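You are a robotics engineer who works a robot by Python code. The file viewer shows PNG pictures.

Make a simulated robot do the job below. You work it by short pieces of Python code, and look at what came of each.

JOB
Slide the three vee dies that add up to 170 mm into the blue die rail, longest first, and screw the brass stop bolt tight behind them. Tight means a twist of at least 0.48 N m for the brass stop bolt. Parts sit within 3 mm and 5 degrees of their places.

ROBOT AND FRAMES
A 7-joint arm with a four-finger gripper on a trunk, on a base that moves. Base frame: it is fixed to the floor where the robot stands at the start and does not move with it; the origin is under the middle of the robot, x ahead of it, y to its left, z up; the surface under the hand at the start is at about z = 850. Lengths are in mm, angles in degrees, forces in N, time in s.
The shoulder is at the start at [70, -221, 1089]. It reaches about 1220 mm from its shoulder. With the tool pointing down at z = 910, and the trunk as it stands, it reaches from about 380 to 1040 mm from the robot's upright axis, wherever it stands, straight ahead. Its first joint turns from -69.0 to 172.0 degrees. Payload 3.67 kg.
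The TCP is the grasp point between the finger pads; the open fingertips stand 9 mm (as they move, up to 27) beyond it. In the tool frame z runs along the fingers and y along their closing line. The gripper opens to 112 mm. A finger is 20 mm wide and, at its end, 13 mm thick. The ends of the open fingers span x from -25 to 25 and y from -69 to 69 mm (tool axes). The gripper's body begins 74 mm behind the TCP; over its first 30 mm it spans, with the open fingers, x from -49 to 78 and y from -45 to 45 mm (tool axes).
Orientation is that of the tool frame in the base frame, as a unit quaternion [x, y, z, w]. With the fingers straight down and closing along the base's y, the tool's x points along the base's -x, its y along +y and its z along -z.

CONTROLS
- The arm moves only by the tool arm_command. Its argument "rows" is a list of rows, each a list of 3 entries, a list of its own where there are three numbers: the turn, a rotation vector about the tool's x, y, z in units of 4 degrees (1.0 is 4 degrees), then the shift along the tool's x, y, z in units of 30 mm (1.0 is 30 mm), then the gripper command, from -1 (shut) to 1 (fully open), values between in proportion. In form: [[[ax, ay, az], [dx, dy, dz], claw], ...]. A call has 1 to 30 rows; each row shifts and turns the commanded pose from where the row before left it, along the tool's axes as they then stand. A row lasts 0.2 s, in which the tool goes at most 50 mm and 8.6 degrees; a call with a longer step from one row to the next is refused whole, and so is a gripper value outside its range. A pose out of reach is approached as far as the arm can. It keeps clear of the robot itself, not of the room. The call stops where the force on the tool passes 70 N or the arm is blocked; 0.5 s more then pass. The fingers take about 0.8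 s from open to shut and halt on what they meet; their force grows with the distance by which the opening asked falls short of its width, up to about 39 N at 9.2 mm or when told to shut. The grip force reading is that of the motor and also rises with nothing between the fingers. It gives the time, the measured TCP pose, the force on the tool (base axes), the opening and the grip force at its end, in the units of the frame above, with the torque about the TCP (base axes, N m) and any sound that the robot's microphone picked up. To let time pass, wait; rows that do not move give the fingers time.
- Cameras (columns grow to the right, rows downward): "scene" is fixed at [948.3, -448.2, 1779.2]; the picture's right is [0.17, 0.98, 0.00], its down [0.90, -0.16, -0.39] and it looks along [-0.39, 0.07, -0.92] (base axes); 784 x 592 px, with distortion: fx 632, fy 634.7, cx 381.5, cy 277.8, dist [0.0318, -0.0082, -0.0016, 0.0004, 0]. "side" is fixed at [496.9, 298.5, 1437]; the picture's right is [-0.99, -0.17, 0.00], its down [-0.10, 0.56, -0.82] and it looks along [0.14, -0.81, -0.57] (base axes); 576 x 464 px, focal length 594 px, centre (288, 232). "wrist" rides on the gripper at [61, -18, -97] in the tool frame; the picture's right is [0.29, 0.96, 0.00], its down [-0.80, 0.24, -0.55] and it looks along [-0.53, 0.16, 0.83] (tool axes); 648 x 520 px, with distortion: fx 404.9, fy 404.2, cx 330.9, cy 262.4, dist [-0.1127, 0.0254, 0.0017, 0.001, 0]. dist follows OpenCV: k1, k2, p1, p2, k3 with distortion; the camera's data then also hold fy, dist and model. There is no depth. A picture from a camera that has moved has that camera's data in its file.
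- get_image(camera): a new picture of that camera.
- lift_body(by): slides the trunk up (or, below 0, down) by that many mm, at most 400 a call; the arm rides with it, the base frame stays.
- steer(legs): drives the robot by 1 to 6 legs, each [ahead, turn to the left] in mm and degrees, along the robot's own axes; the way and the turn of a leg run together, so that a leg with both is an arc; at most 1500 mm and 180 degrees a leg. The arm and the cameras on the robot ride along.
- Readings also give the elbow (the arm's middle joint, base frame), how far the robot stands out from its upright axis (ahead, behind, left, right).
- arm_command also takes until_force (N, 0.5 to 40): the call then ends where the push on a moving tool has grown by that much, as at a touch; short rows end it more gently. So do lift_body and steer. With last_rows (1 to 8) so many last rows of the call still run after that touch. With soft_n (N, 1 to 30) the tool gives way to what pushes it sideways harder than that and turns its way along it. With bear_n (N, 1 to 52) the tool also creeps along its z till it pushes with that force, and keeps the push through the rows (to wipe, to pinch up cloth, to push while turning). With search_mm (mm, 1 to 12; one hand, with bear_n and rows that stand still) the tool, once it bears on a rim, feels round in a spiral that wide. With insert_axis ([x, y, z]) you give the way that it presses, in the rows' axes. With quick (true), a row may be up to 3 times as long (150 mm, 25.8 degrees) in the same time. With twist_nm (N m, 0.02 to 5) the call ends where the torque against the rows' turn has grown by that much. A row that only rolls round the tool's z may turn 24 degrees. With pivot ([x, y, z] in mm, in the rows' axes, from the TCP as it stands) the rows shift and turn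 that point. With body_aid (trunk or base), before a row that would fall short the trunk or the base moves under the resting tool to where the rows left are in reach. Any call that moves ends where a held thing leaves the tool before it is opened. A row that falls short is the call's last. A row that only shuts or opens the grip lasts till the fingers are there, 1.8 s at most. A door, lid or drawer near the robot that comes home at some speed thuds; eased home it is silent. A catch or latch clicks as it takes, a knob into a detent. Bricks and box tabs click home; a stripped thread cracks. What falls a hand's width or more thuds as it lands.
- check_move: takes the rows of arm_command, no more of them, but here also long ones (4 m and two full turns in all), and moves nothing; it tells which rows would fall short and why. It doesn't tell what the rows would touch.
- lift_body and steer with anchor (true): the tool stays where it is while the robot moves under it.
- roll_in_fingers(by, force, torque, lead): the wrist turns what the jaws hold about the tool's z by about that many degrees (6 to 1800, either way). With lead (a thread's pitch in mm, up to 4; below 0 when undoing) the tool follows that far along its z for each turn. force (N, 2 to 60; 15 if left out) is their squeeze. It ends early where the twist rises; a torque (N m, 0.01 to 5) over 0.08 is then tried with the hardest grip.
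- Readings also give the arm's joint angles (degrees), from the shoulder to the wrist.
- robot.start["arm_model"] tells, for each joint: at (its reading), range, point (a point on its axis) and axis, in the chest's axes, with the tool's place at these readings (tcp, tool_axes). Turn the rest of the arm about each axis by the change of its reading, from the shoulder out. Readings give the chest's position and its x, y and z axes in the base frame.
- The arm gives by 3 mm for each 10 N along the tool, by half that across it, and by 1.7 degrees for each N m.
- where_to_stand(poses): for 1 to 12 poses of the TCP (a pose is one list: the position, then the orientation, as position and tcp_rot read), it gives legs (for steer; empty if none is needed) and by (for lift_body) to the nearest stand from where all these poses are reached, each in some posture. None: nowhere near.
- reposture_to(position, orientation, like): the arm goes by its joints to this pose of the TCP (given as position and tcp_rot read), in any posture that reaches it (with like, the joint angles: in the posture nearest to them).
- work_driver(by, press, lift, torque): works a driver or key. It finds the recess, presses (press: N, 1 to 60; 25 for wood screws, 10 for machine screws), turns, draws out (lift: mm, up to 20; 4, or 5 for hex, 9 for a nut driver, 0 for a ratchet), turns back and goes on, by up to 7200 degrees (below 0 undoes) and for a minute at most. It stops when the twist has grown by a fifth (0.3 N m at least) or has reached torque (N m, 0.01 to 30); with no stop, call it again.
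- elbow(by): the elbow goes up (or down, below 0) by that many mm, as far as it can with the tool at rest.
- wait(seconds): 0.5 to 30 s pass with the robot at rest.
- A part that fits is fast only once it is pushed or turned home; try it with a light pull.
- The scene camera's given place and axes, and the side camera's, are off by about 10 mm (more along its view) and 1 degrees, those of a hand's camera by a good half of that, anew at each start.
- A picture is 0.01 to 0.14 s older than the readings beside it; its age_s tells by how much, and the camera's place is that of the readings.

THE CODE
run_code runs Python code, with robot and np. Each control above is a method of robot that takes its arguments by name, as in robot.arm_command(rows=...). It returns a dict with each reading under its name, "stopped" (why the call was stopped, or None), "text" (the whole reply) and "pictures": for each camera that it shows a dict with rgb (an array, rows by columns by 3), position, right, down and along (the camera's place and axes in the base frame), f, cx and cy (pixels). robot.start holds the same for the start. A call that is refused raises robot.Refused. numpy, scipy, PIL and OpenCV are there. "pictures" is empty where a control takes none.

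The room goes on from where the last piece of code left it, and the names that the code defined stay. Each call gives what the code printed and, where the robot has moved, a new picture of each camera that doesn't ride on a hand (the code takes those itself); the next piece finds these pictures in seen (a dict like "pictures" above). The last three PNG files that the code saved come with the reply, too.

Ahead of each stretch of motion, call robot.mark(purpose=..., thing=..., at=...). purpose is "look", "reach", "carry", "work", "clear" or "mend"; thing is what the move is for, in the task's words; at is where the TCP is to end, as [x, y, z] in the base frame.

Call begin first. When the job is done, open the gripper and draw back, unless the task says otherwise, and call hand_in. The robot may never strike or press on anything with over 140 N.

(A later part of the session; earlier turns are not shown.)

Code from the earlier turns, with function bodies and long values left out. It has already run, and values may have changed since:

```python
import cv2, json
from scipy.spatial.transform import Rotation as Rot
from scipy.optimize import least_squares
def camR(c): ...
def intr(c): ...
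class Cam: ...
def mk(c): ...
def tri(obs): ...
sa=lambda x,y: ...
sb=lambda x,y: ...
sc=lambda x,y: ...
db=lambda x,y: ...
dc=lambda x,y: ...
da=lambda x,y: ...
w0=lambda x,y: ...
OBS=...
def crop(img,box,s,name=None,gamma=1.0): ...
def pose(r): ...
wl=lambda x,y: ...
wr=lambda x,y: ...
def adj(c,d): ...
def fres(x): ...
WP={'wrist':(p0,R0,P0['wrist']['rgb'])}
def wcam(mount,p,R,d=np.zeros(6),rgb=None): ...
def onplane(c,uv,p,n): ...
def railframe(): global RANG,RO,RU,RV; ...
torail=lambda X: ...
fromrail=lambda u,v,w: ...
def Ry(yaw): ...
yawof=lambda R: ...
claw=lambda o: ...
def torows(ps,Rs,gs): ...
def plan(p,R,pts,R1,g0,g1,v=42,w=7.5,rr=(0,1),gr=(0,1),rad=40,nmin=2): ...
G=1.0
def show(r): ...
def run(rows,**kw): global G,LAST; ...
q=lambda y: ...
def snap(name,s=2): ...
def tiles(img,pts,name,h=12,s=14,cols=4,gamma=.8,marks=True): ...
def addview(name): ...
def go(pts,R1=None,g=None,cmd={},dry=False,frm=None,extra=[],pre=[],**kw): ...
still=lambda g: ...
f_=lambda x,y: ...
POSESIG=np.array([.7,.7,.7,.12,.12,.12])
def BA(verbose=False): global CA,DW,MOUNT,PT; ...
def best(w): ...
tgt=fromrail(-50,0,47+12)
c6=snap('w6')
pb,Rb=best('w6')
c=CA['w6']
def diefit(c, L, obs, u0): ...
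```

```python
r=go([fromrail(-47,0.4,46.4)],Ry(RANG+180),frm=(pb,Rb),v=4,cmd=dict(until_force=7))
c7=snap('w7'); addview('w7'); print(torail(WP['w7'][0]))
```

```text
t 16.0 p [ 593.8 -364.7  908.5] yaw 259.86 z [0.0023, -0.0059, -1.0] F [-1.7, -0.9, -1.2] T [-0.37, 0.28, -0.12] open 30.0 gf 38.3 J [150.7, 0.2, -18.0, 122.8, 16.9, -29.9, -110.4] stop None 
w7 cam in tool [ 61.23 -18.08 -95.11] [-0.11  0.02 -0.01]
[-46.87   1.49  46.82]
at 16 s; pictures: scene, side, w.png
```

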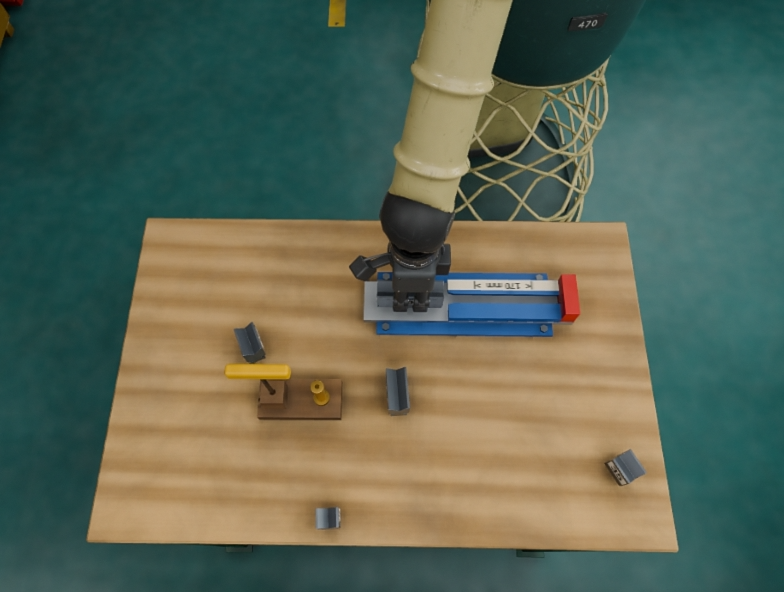

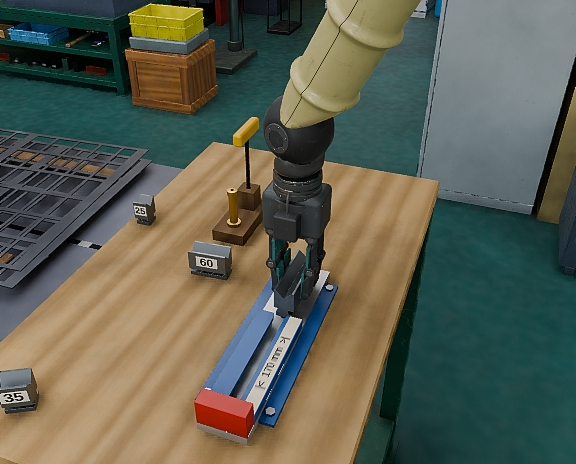

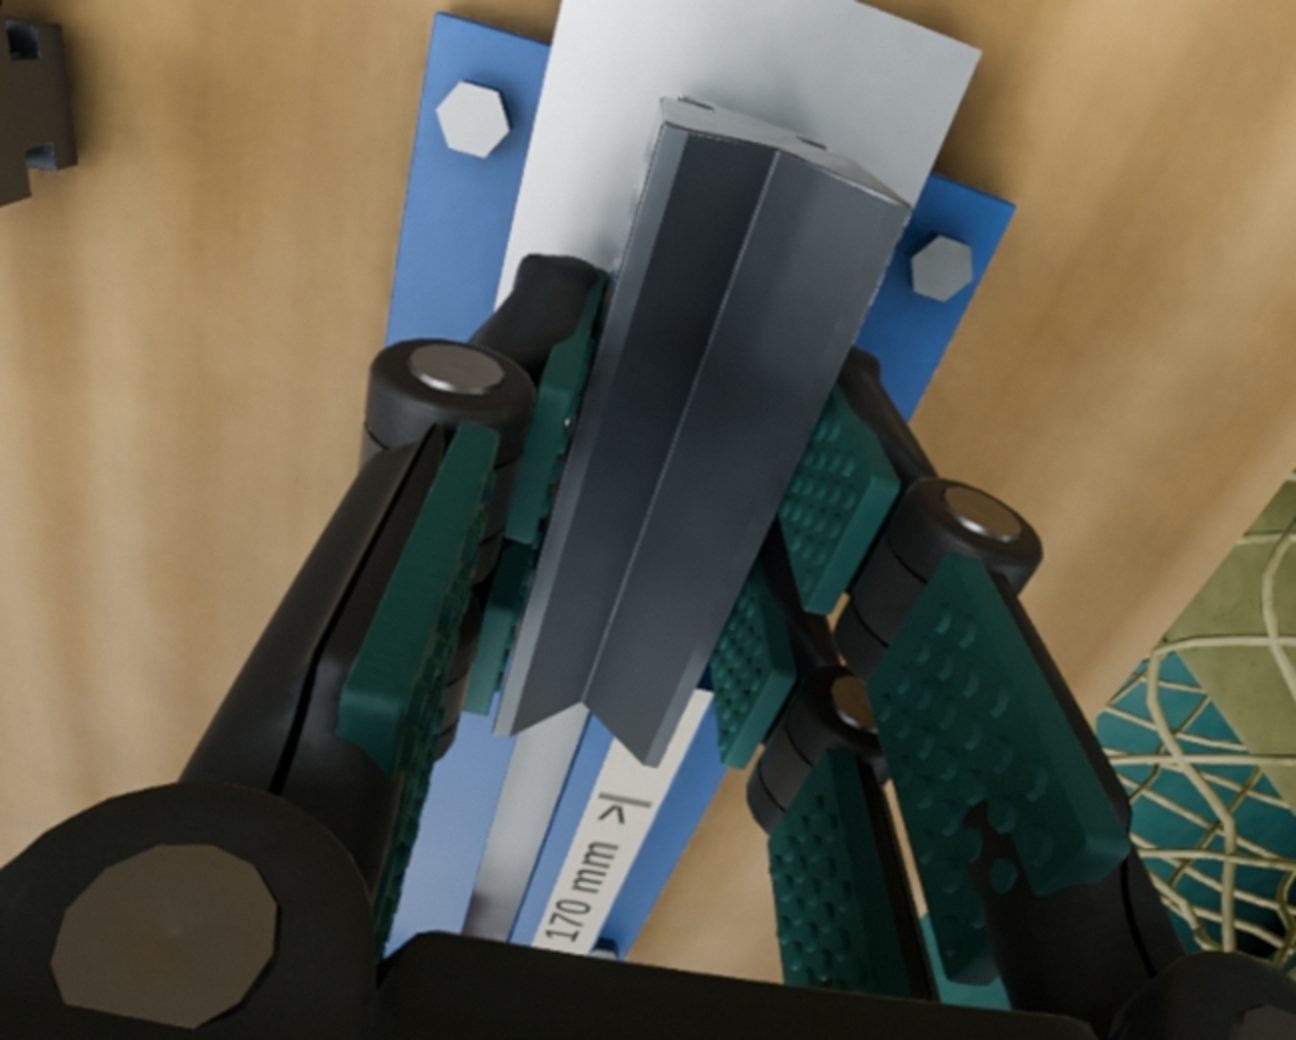

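```python
def locate(w,obs):
    def f(d): 
        c=wcam(MOUNT,WP[w][0],WP[w][1],d)
        return np.concatenate([(c.proj(PT[k])-w0(*uv))/.4 for k,uv in obs.items()]+[d/POSESIG])
    s=least_squares(f,np.zeros(6)); DW[w]=s.x; CA[w]=wcam(MOUNT,WP[w][0],WP[w][1],s.x,WP[w][2]); print('corr',s.x,'res',s.fun[:-6]*.4)
    pb,Rb=best(w); print('tcp',pb,'in rail',torail(pb),yawof(Rb)-180-RANG,Rb[:,2]@RU,Rb[:,2]@RV); return pb,Rb
pb,Rb=locate('w7',dict(pl_n=(982,51),b_nl=(941,269),b_fl=(473,119)))
x=diefit(CA['w7'],100,dict(rn=(912,206),rf=(664,121),fn=(659,769),ff=(492,734),rfb=(664,97)),-50)
```

```text
corr [-0.1  -0.56  0.17 -0.01 -0.   -0.  ] res [-0.16  0.38  0.4  -0.32 -0.2  -0.13]
tcp [ 593.68 -365.49  907.95] in rail [-47.44   1.49  46.99] -0.012565235828915888 -0.004768038418338804 -0.003035613206475277
die u,v,w,roll,pitch,yaw [-47.43   1.71  -0.83   0.19  -0.3   -0.08] res [ 0.4   0.06 -0.15 -0.1  -0.09 -0.07  0.08 -0.15 -0.28  0.24  0.19 -0.3  -0.03]
at 16 s; pictures: none, as the robot has not moved
```

```python
robot.mark(purpose='work',thing='100 mm vee die',at=fromrail(133,0.3,47).tolist())
def slide(pb,Rb,pts,R1,**cmd):
    ps=[pb]+[fromrail(*p) for p in pts]; return run(torows(ps,[Rb]+[R1]*len(pts),[G]*len(ps)),**cmd)
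R1=Rot.from_rotvec(np.radians(0.17)*RU).as_matrix()@Rb; print(R1[:,2]@RU,R1[:,2]@RV)
r=slide(pb,Rb,[(-41,0.4,47)]+[(u,0.4,47) for u in list(np.linspace(-30,125,16))+[128,130,132,133.5,135,136]],R1,until_force=14)
c8=snap('w8'); addview('w8'); print(torail(WP['w8'][0])); print(r['text'])
```

```text
-0.004768038418338804 -6.859186736788988e-05
t 24.3 p [ 626.6 -189.1  908.5] yaw 260.02 z [-0.0005, -0.0056, -1.0] F [-3.3, -13.5, -4.9] T [0.0, 0.04, 0.08] open 30.0 gf 38.9 J [150.8, -13.0, -4.3, 120.8, 24.8, -32.8, -98.6] stop None 
w8 cam in tool [ 59.76 -18.39 -95.86] [-0.15 -0.01  0.03]
[132.52  -0.09  47.2 ]
clock: 24.3
position: [626.6, -189.1, 908.5]
tcp_rot: [-0.643, 0.766, -0.002, -0.002]
contact_force: [-3.3, -13.5, -4.9]
wrist_torque: [0.0, 0.04, 0.08]
opening: 30.0
gripper_force: 38.9
joint angles: [150.8, -13.0, -4.3, 120.8, 24.8, -32.8, -98.6]
elbow: [348.1, -111.1, 1513.0]
joints allow a turn about the tool's z of: [0.0, -150.0]
trunk travel left (down, up): [-539.0, 301.0]
robot x, y, heading: [1.1, -1.8, 0.0]
stands out: [693.0, 280.0, 300.0, 303.0]
chest position: [0.8, -1.2, 1089.7]
chest axes: [[1.0, -0.0006, -0.0002], [0.0006, 1.0, 0.0012], [0.0002, -0.0012, 1.0]]
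stops so far: 1, the hardest at 102 N
at 24 s; pictures: scene, side, w.png
```

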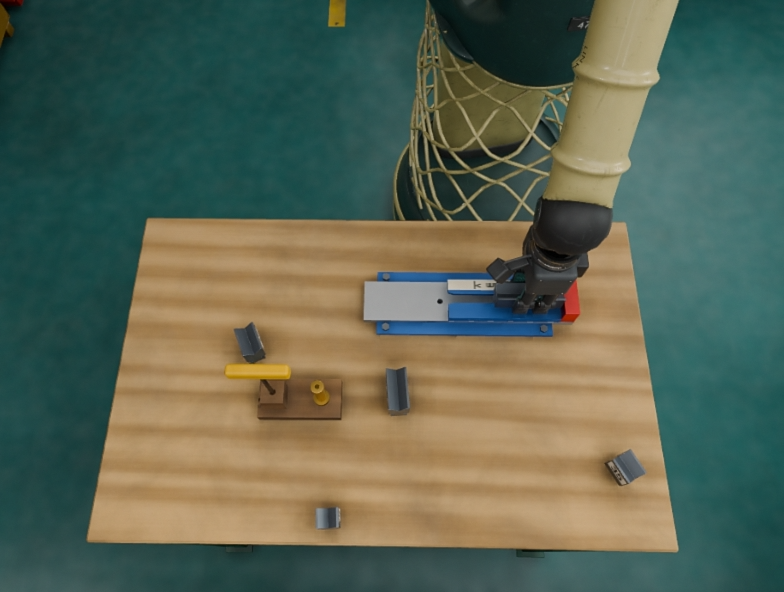

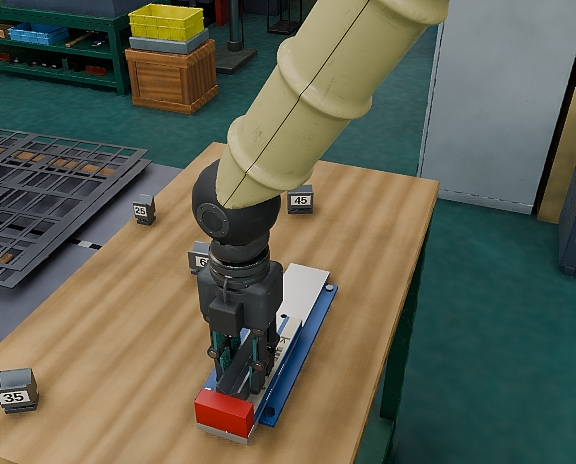

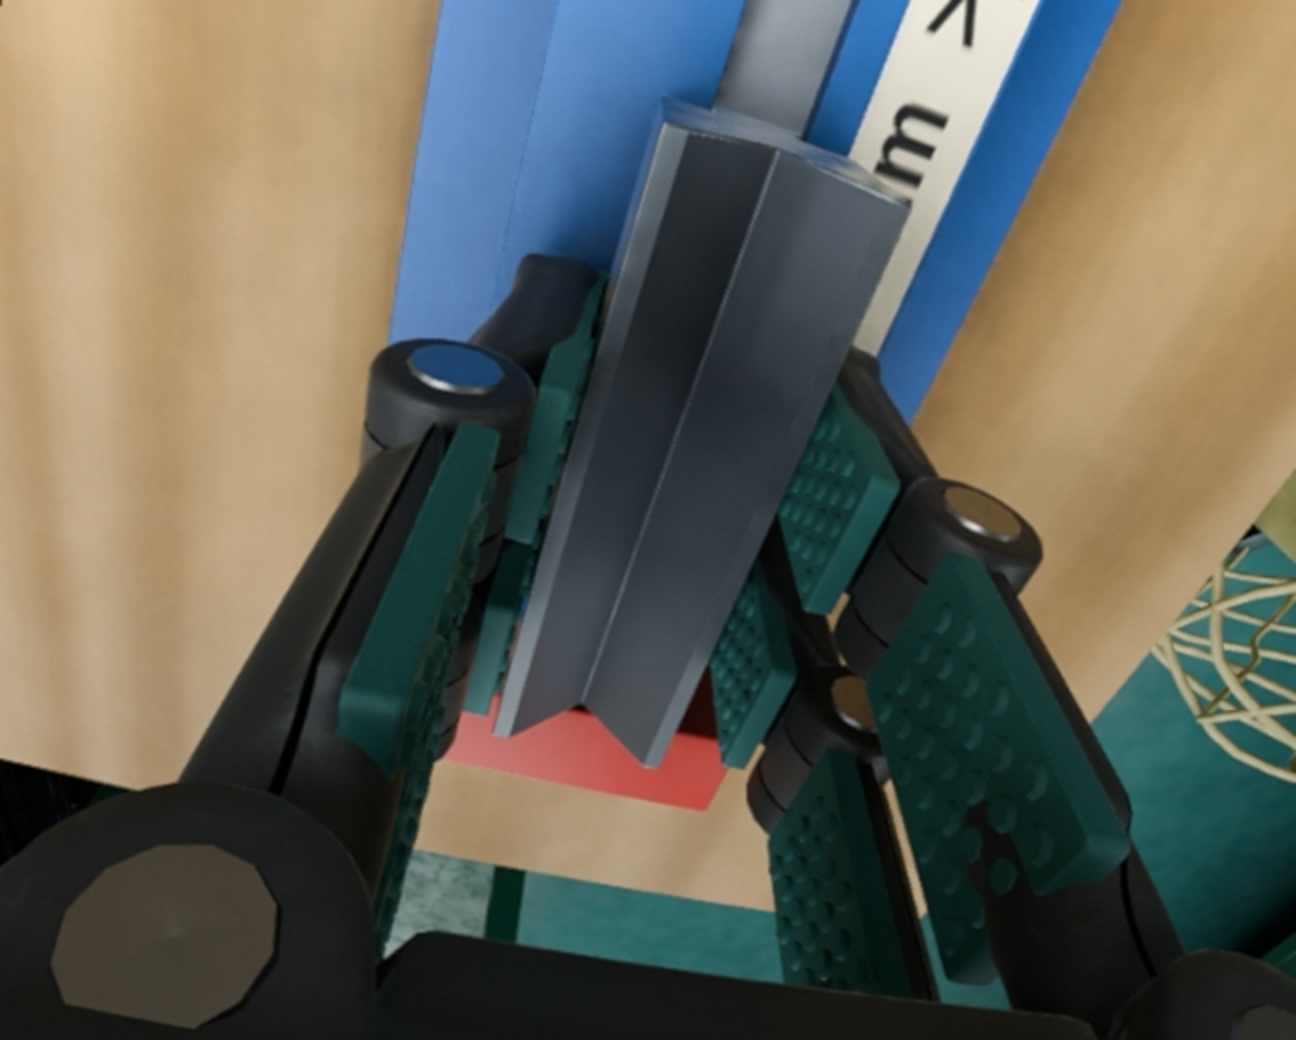

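```python
dk=lambda x,y:(205+x/8,110+y/8); wk=lambda x,y:(205+x/7,285+y/7)
# fit a rounded box to the handle's silhouettes
def ymask(img,box):
    h=cv2.cvtColor(img,cv2.COLOR_RGB2HSV).astype(float); return h
def boxpts(x,rr=4):
    cx,cy,zt,ya,L,W,H=x; out=[]
    sph=np.array([[np.cos(a)*np.cos(b),np.sin(a)*np.cos(b),np.sin(b)] for a in np.linspace(0,2*np.pi,24,endpoint=False) for b in np.linspace(-np.pi/2,np.pi/2,13)])*rr
    for a in(-1,1):
        for b in(-1,1):
            for z in(-rr,-H+rr): out.append(sph+[a*(L/2-rr),b*(W/2-rr),z])
    return Rot.from_euler('z',ya,degrees=True).apply(np.vstack(out))+[cx,cy,zt]
SIL={'scene':[sb(*p) for p in [(72,333),(405,335),(120,293),(360,295),(120,369),(360,371)]],
     'side':[dk(*p) for p in [(222,235),(260,294),(300,125),(395,54),(435,105),(380,207)]],
     'wrist':[wk(*p) for p in [(70,910),(200,853),(560,963),(628,1040),(520,1135),(150,1025)]]}
def hres(x):
    r=[]
    for c,L in SIL.items():
        hull=cv2.convexHull((CA[c].proj(boxpts(x))-L[0]).astype(np.float32))
        r+=[cv2.pointPolygonTest(hull,(float(u-L[0][0]),float(v-L[0][1])),True) for u,v in L]
    return np.array(r)
s=least_squares(hres,[714,-584,1015,80,80,18,20],diff_step=1e-4); print(s.x,s.fun); HANDLE=s.x
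def diepose(n):
    c=np.mean([PT[f'{n}_{k}'] for k in['nl','nr','fl','fr']],0); d=PT[n+'_nl']+PT[n+'_nr']-PT[n+'_fl']-PT[n+'_fr']; e=PT[n+'_nr']+PT[n+'_fr']-PT[n+'_nl']-PT[n+'_fl']
    return c,np.degrees(np.arctan2(d[1],d[0]))%360,np.degrees(np.arctan2(e[1],e[0]))+90
print(diepose('d45'),diepose('d25'))
c45,y45,_=diepose('d45'); g45=c45+6*Ry(y45)[:,0]+[0,0,1]
def clear(ps,Rs,X):
    out=[]
    for p,R in zip(ps,Rs):
        q_=(X-p)@R; dm=[]
        for lo,hi in [([-50,-47,-220],[45,47,-74]),([40,-45,-140],[90,10,-74]),([-27,-52,-74],[27,52,27])]:
            dm.append(np.linalg.norm(np.maximum(0,np.maximum(lo-q_,q_-hi)),axis=1).min())
        out.append(min(dm))
    return np.round(out)
pb,Rb=WP['w8'][:2]
P45=[pb+[0,0,60],[600,-560,pb[2]+60],g45+[0,0,52]]
a,b,c=plan(pb,Rb,P45,Ry(y45),0,0,rr=(.1,.9),rad=[35,60]); print(len(a),clear(a,b,boxpts(HANDLE)))
```

```text
[ 713.86 -583.59 1023.38   79.65   79.44   15.44   21.48] [-0.13 -0.35  0.   -0.31 -0.03  0.3  -0.45 -0.05 -0.24 -0.04  0.21 -0.31  0.06  0.13  0.02  0.44 -0.06  0.29]
(array([ 627.01, -613.83,  894.29]), np.float64(193.72752699741324), np.float64(193.23232299155052)) (array([ 889.  , -529.74,  894.27]), np.float64(174.7404157739508), np.float64(174.19857563464953))
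18 [266. 266. 266. 264. 244. 211. 183. 162. 150. 124.  97.  70.  51.  52.  33.  28.  26.  26.]
at 24 s; pictures: none, as the robot has not moved
```

```python
robot.mark(purpose='clear',thing='100 mm vee die',at=(pb+[0,0,60]).tolist())
r=run([[[0,0,0],[2/30,0,0],G],still(claw(58))])
robot.mark(purpose='reach',thing='45 mm vee die',at=g45.tolist())
r=go(P45,Ry(y45),frm=(pb+RU,Rb),rr=(.1,.9),rad=[35,60])
c9=snap('w9'); addview('w9'); print(WP['w9'][0])
for k in ['d45_nl','d45_nr','d45_fl','d45_fr','key_hole','bolt_top']: print(k,c9.proj(PT[k])*2)
```

```text
t 25.2 p [ 625.3 -187.3  908.1] yaw 260.02 z [-0.0005, -0.0056, -1.0] F [1.0, -0.6, -0.2] T [0.02, 0.02, 0.01] open 57.5 gf 0.0 J [150.7, -12.9, -4.2, 120.8, 24.8, -32.7, -98.5] stop None 
t 29.1 p [ 620.2 -615.4  944.4] yaw 193.90 z [-0.0064, 0.0032, -1.0] F [-0.3, 0.0, -0.2] T [-0.01, 0.02, -0.01] open 57.5 gf 0.1 J [141.6, 7.4, -41.4, 102.7, 27.2, -46.5, -71.3] stop None 
w9 cam in tool [ 60.01 -18.   -97.16] [-0.01  0.03 -0.11]
[ 620.54 -615.3   944.68]
d45_nl [605.54 288.12]
d45_nr [756.47 333.57]
d45_fl [548.33 490.46]
d45_fr [682.96 526.28]
key_hole [571.88 765.29]
bolt_top [775.8  975.47]
at 29 s; pictures: scene, side, w.png
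```

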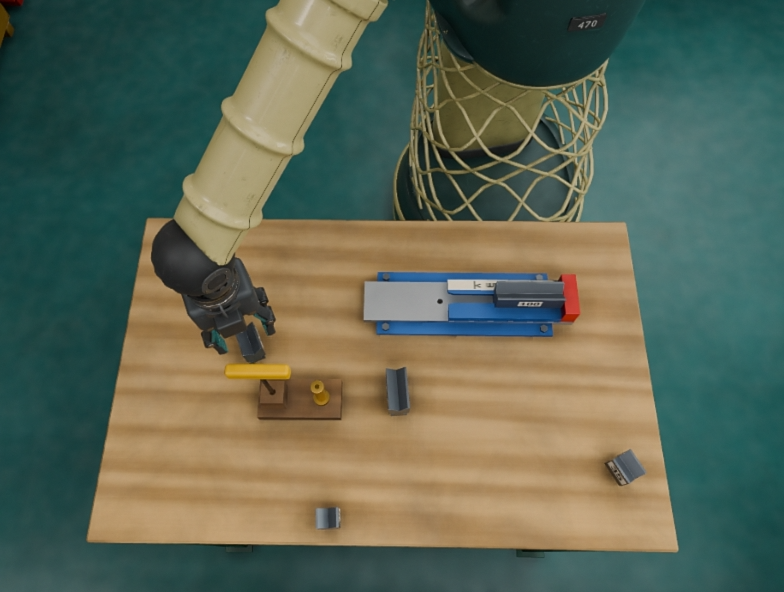

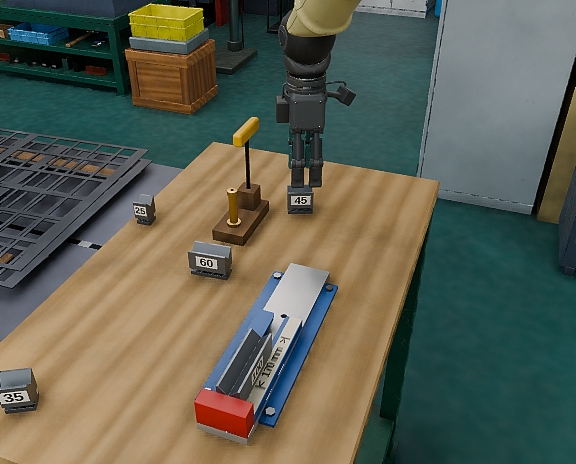

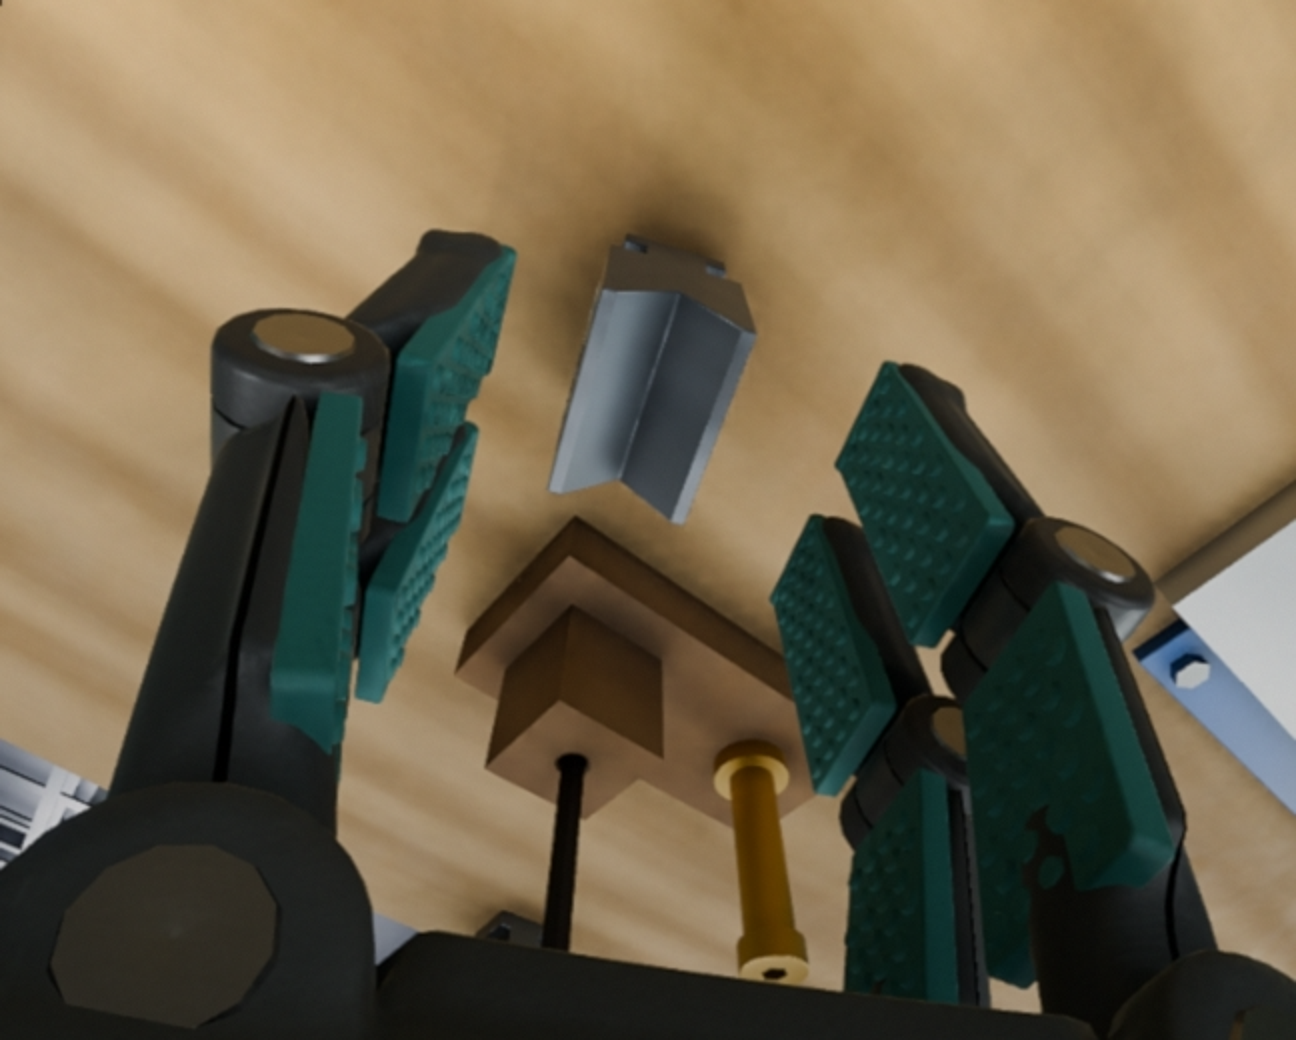

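```python
for k,uv in dict(d45_nl=(602,290),d45_nr=(757,333),d45_fl=(548,491),d45_fr=(684,525),key_hole=(572,763),bolt_top=(774,973),b_fl=(1191,674),pl_f=(1175,605)).items(): OBS[k]['w9']=w0(*uv)
BA(['key_hole','bolt_top']); railframe()
c45,y45,y2=diepose('d45'); print(c45,y45,y2); g45=c45+6*Ry(y45)[:,0]+[0,0,1]
r=go([g45],Ry(y45),claw(50),frm=best('w9'),v=15,cmd=dict(until_force=8))
if not r['stopped']:
    r=run([still(claw(27)),still(claw(20))])
c=snap('w10'); addview('w10'); print(g45,WP['w10'][0])
```

```text
cost 36.003668783790054 mount [-1.27 -0.96  2.01 -0.06  0.33 -0.24 25.05  5.03 56.46  8.82] scene [-7.69 -3.69 -0.92  0.13 -0.96 -0.46] side [ 6.15 -3.03  3.79 -0.28 -0.13 -0.48]
{'wrist': array([ 0.23, -0.14, -0.04, -0.04, -0.03, -0.01]), 'w1': array([-0.23,  0.3 , -0.02,  0.04,  0.02,  0.13]), 'w2': array([ 0.06, -0.29,  0.29, -0.02, -0.02, -0.03]), 'w3': array([ 0.26,  0.03, -0.47, -0.02,  0.02, -0.09]), 'w4': array([ 0.31, -0.27,  0.3 , -0.  ,  0.01,  0.04]), 'w6': array([-0.15,  0.32, -0.13, -0.04,  0.  ,  0.04]), 'w7': array([ 0.,  0.,  0.,  0., -0.,  0.]), 'w8': array([ 0., -0.,  0.,  0.,  0., -0.]), 'w9': array([-0.31, -0.05,  0.19,  0.05, -0.02, -0.05])}
bolt_top [ 725.55 -518.9   936.87] {'scene': [-0.2, 0.4], 'side': [0.4, 0.1], 'wrist': [-0.0, 0.2], 'w9': [0.1, -0.0]}
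key_hole [ 714.63 -584.19  904.52] {'scene': [-0.5, 0.1], 'side': [0.2, 0.2], 'wrist': [0.4, -0.0], 'w9': [-0.1, 0.1]}
[ 603.54 -319.13  861.02] 79.86261023666309
[ 627.26 -613.78  894.45] 194.00705532035676 194.17670492354094
t 31.7 p [ 621.6 -616.5  896.1] yaw 193.67 z [-0.0002, 0.002, -1.0] F [1.0, 0.4, 0.0] T [0.0, 0.03, 0.0] open 48.5 gf 0.1 J [138.6, 9.6, -39.3, 103.3, 29.0, -41.9, -72.6] stop None 
t 32.5 p [ 621.6 -616.4  895.6] yaw 193.67 z [-0.0002, 0.002, -1.0] F [-0.1, -0.8, -0.6] T [-0.01, -0.02, 0.03] open 30.1 gf 39.0 J [138.7, 9.6, -39.3, 103.4, 29.0, -41.8, -72.6] stop None 
w10 cam in tool [ 59.51 -17.34 -95.95] [-0.05  0.13 -0.2 ]
[ 621.44 -615.23  895.45] [ 622.09 -615.87  895.29]
at 33 s; pictures: scene, side, w.png
```

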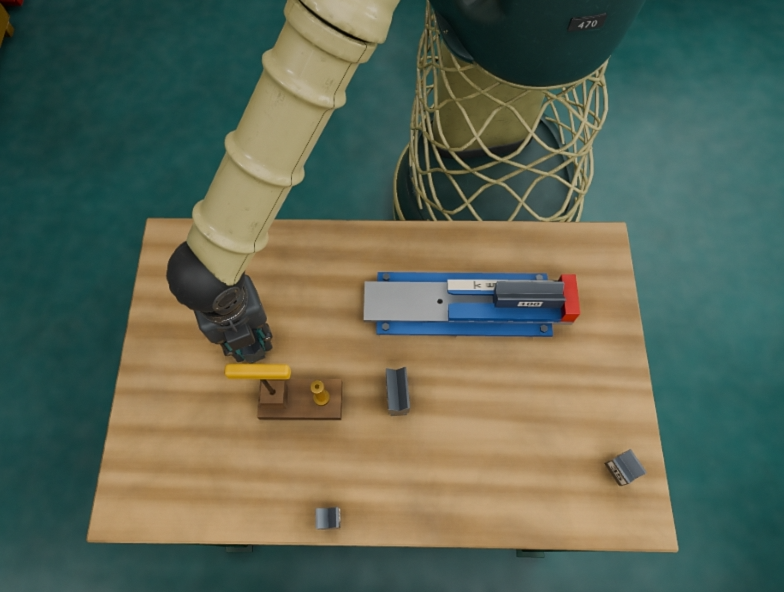

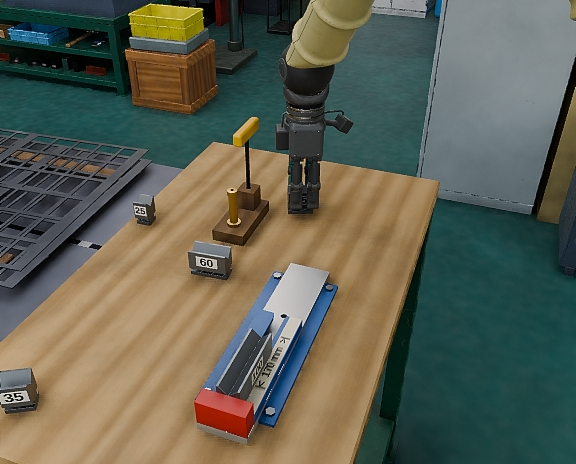

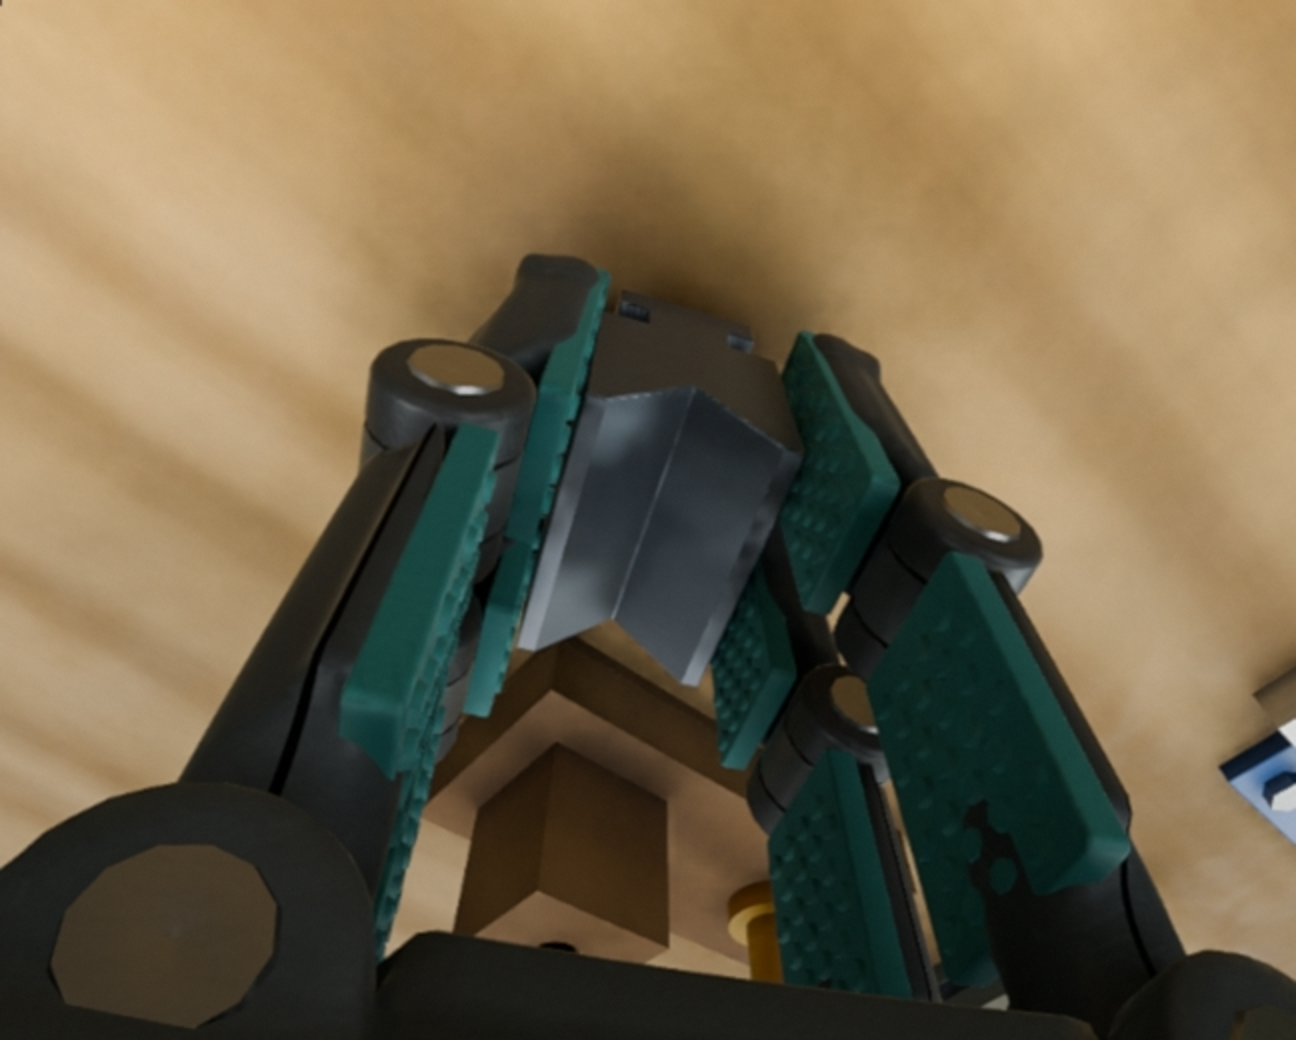

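```python
pb,Rb=WP['w10'][:2]
tgt=fromrail(-35,0.4,46.8+9)
PP=[pb+[-6,0,48],fromrail(-60,0.4,46.8+34),tgt]
a,b,c=plan(pb,Rb,PP,Ry(RANG+180),0,0,v=36,rr=(.12,.9),rad=35); print(len(a),clear(a,b,boxpts(HANDLE)))
assert clear(a,b,boxpts(HANDLE)).min()>18
robot.mark(purpose='carry',thing='45 mm vee die',at=fromrail(-30,0.4,47).tolist())
r=go(PP,Ry(RANG+180),frm=(pb,Rb),v=36,rr=(.12,.9),rad=35)
c=snap('w11'); addview('w11'); print(torail(WP['w11'][0]))
for k in ['pl_n','pl_f','b_nl','b_fl','b_nr']: print(k,c.proj(PT[k])*2)
```

```text
19 [ 25.  25.  26.  28.  28.  25.  36.  38.  42.  60.  78.  92. 104. 105. 110. 119. 125. 129. 130.]
t 36.6 p [ 594.9 -351.7  915.4] yaw 259.77 z [0.001, -0.0044, -1.0] F [-0.1, 1.1, -4.5] T [-0.03, 0.01, 0.01] open 30.1 gf 39.2 J [152.0, 1.1, -15.7, 122.9, 12.2, -30.2, -104.7] stop None 
w11 cam in tool [ 61.88 -20.41 -95.71] [-0.09 -0.04 -0.09]
[-34.14   1.56  53.96]
pl_n [995.88 -43.21]
pl_f [ 605.79 -185.57]
b_nl [956.25 181.22]
b_fl [489.27  25.7 ]
b_nr [608.73 918.04]
at 37 s; pictures: scene, side, w.png
```

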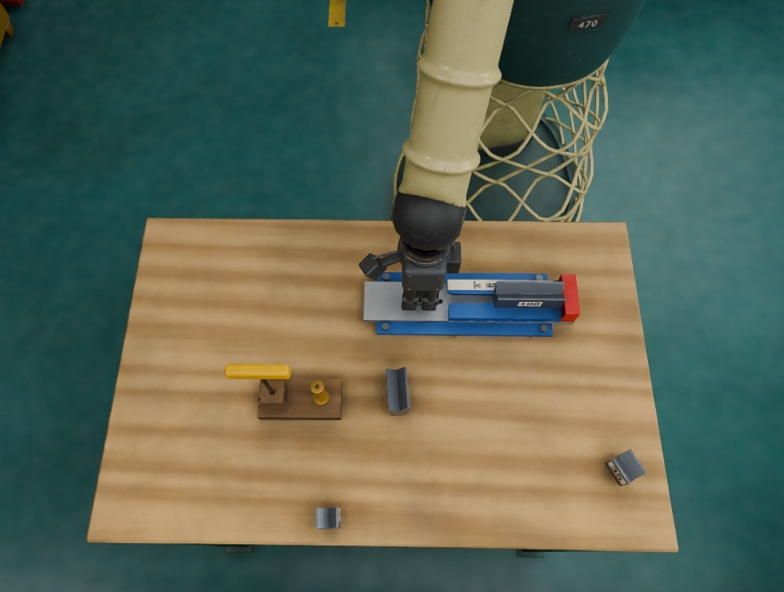

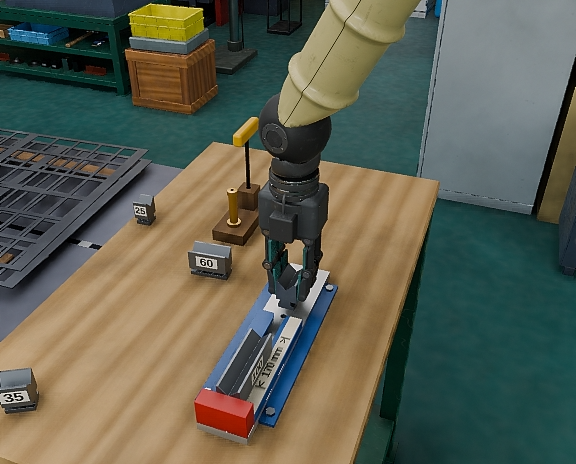

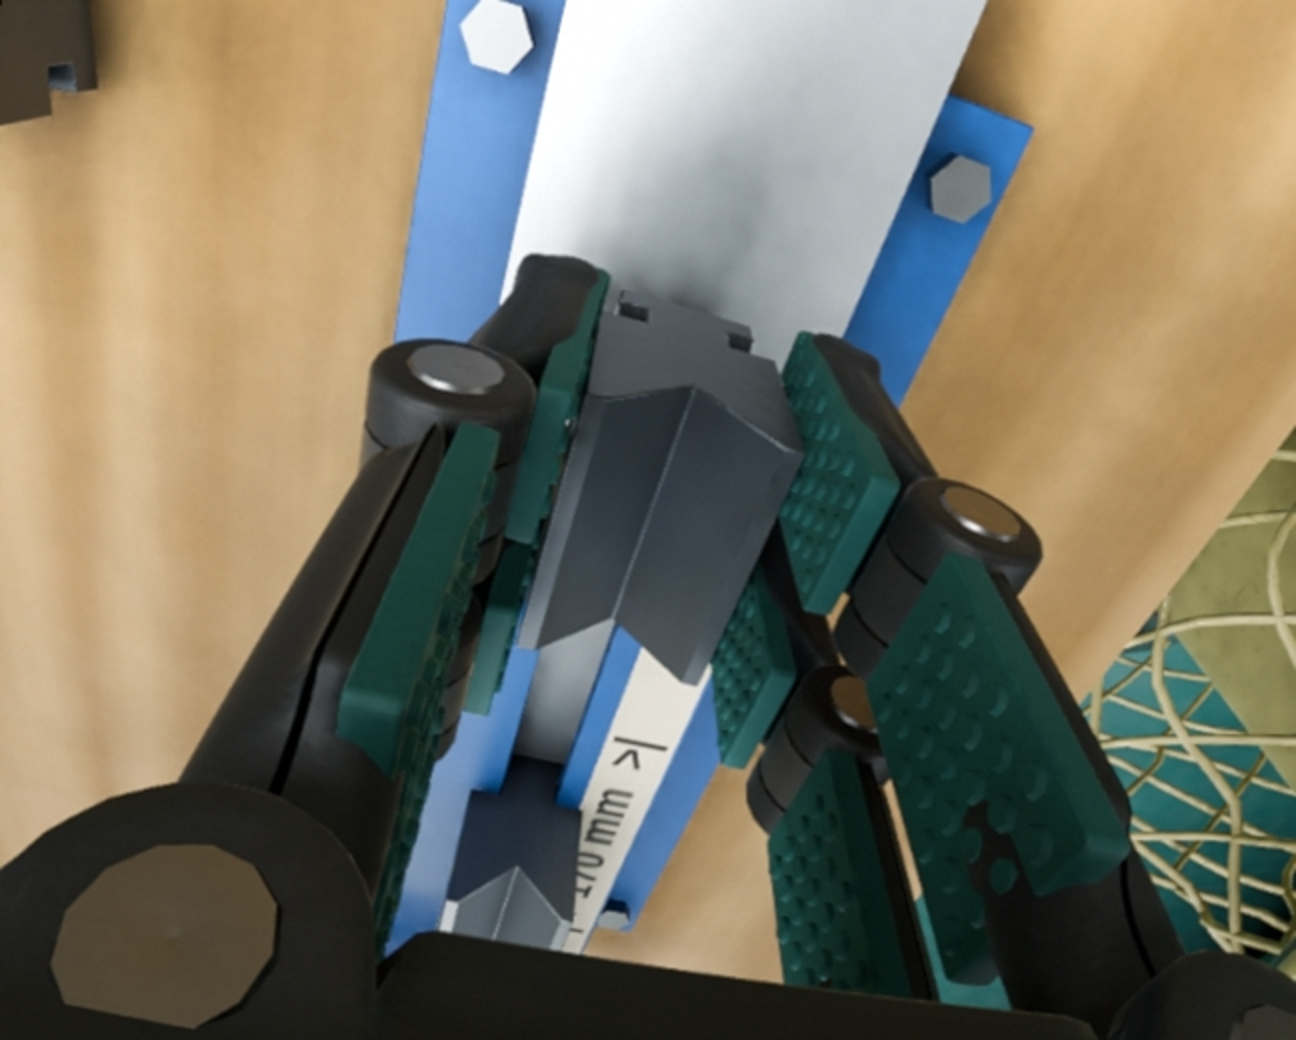

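```python
pb,Rb=locate('w11',dict(b_nl=(961,189),b_fl=(496.5,35.5),b_nr=(614,919)))
x=diefit(CA['w11'],45,dict(rn=(803,455),rf=(584,397),fn=(697,686),ff=(517,646),rfb=(603,312)),-28)
```

```text
corr [ 0.22 -0.6   0.53  0.04  0.   -0.14] res [ 0.04  0.    0.06 -0.09 -0.23  0.12]
tcp [ 596.21 -353.06  915.52] in rail [-34.69   1.24  54.49] -0.19761011758696156 -0.0025038571854007693 -0.0021266675549536456
die u,v,w,roll,pitch,yaw [-28.85   1.58   6.91   0.27   0.58   0.04] res [-0.14  0.41  0.28 -0.57  0.27  0.11  0.06 -0.09 -0.52  0.21  0.27  0.58  0.01]
at 37 s; pictures: none, as the robot has not moved
```

```python
R1=Ry(RANG+180-0.15)
r=go([fromrail(-27,0.1,46.3)],R1,frm=(pb,Rb),v=5,cmd=dict(until_force=7))
if not r['stopped'] and r['contact_force'][2]>-3.5:
    robot.mark(purpose='work',thing='45 mm vee die',at=fromrail(54.5,0.1,47).tolist())
    r=slide(fromrail(-27,0.1,46.3),R1,[(u,0.1,46.3) for u in list(np.linspace(-17.5,48,8))+[51,53,55,56.3,57.3]],R1,until_force=12)
c=snap('w12'); addview('w12'); print(torail(WP['w12'][0]))
```

```text
t 37.7 p [ 598.3 -345.   907.8] yaw 259.77 z [0.0008, -0.0072, -1.0] F [0.7, -0.3, -4.0] T [-0.06, 0.01, 0.04] open 30.1 gf 38.5 J [151.2, 0.8, -14.8, 123.0, 12.5, -29.3, -104.1] stop None 
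w12 cam in tool [ 60.82 -17.65 -96.05] [-0.19  0.07 -0.02]
[-26.39   0.84  46.55]
at 38 s; pictures: scene, side, w.png
```

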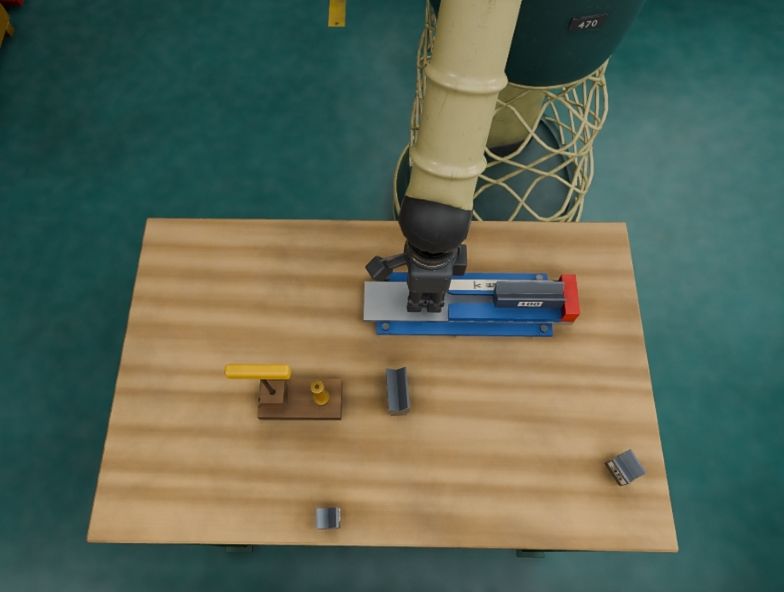

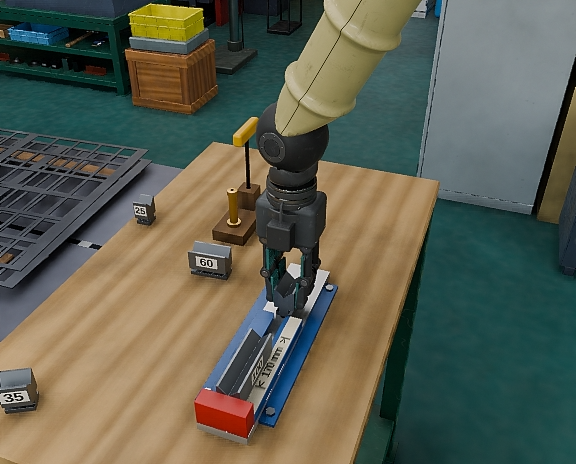

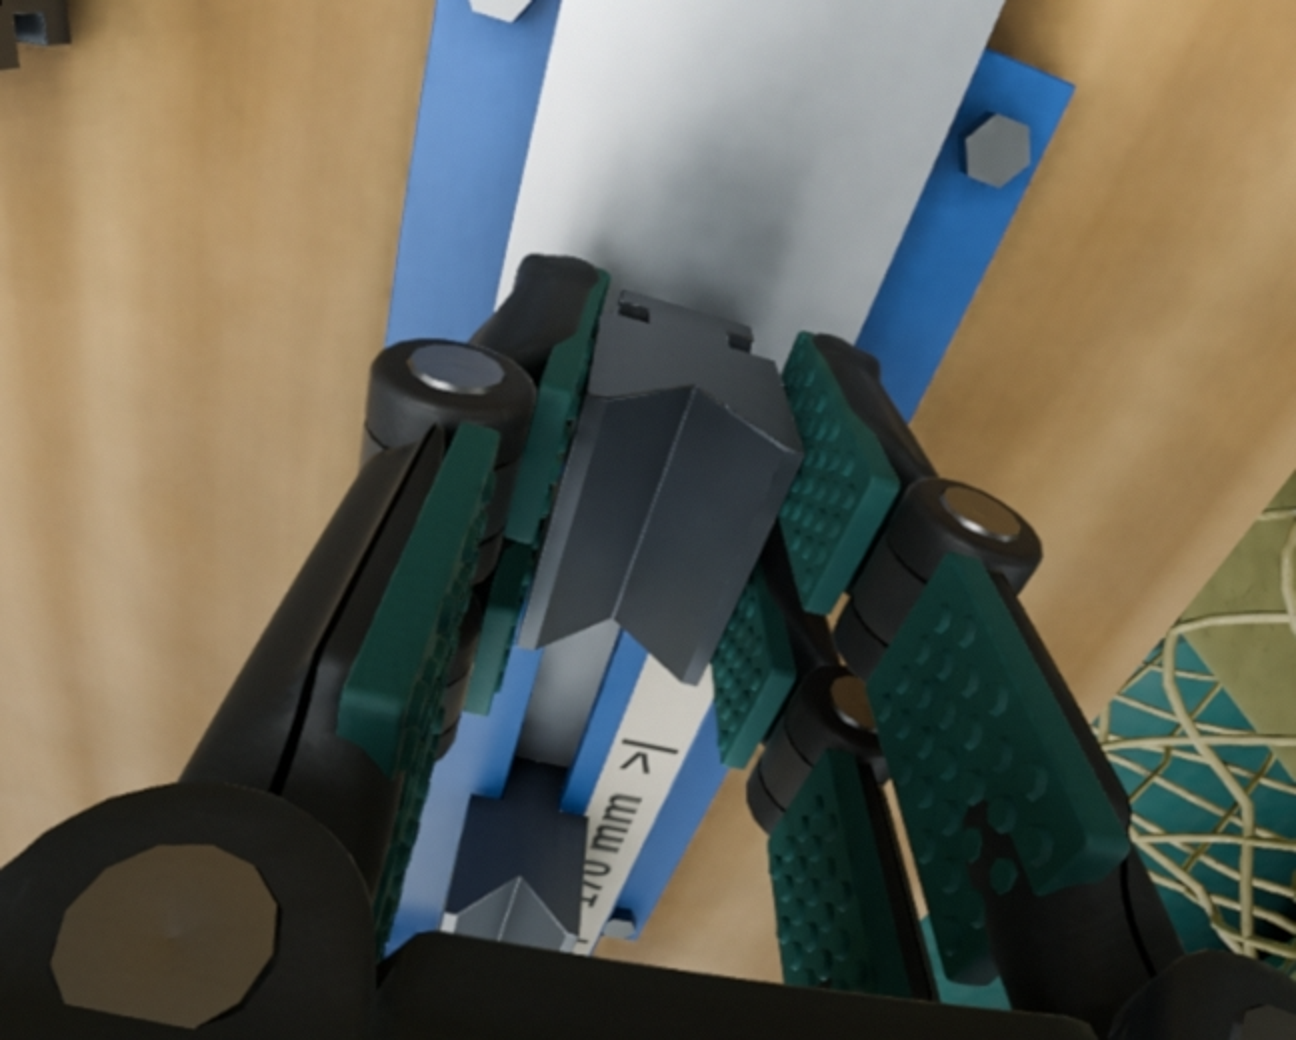

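```python
pb,Rb=locate('w12',dict(b_nl=(998,150),b_nr=(620,928)))
x=diefit(CA['w12'],45,dict(rn=(803,455),rf=(584,397),fn=(697,686),ff=(517,646),rfb=(603,312)),-22)
u0,v0,h0=torail(pb); vv=v0-(x[1]-0.4); hh=h0-0.7
R1=Rot.from_rotvec(np.radians(-0.3)*RV).as_matrix()@Rb; print(R1[:,2]@RU)
robot.mark(purpose='work',thing='45 mm vee die',at=fromrail(54.5,vv,47).tolist())
r=slide(pb,Rb,[(u,vv,hh) for u in list(np.linspace(-19,48,8))+[51,53,55,56.3,57.3]],R1,until_force=12)
c=snap('w13'); addview('w13'); print(torail(WP['w13'][0]))
```

```text
corr [-0.01  0.14  0.68  0.03  0.01 -0.11] res [ 0.1   0.02 -0.19  0.07]
tcp [ 598.06 -344.82  908.26] in rail [-26.25   0.87  47.24] -0.16832657103502413 -0.005053121607535135 -0.0008613371480098056
die u,v,w,roll,pitch,yaw [-20.5    1.26  -0.37   0.32   0.69   0.06] res [-0.14  0.39  0.32 -0.59  0.26  0.11  0.05 -0.07 -0.54  0.24  0.32  0.69  0.02]
0.00018284270043841878
t 41.8 p [ 613.9 -267.   908.3] yaw 260.10 z [-0.0026, 0.0031, -1.0] F [-4.0, -8.5, -2.3] T [-0.06, 0.12, -0.08] open 30.1 gf 39.0 J [151.0, -4.6, -8.4, 122.5, 16.3, -30.2, -99.4] stop None 
w13 cam in tool [ 59.83 -16.69 -95.11] [ 0.03  0.   -0.17]
[53.56 -0.37 46.53]
at 42 s; pictures: scene, side, w.png
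```

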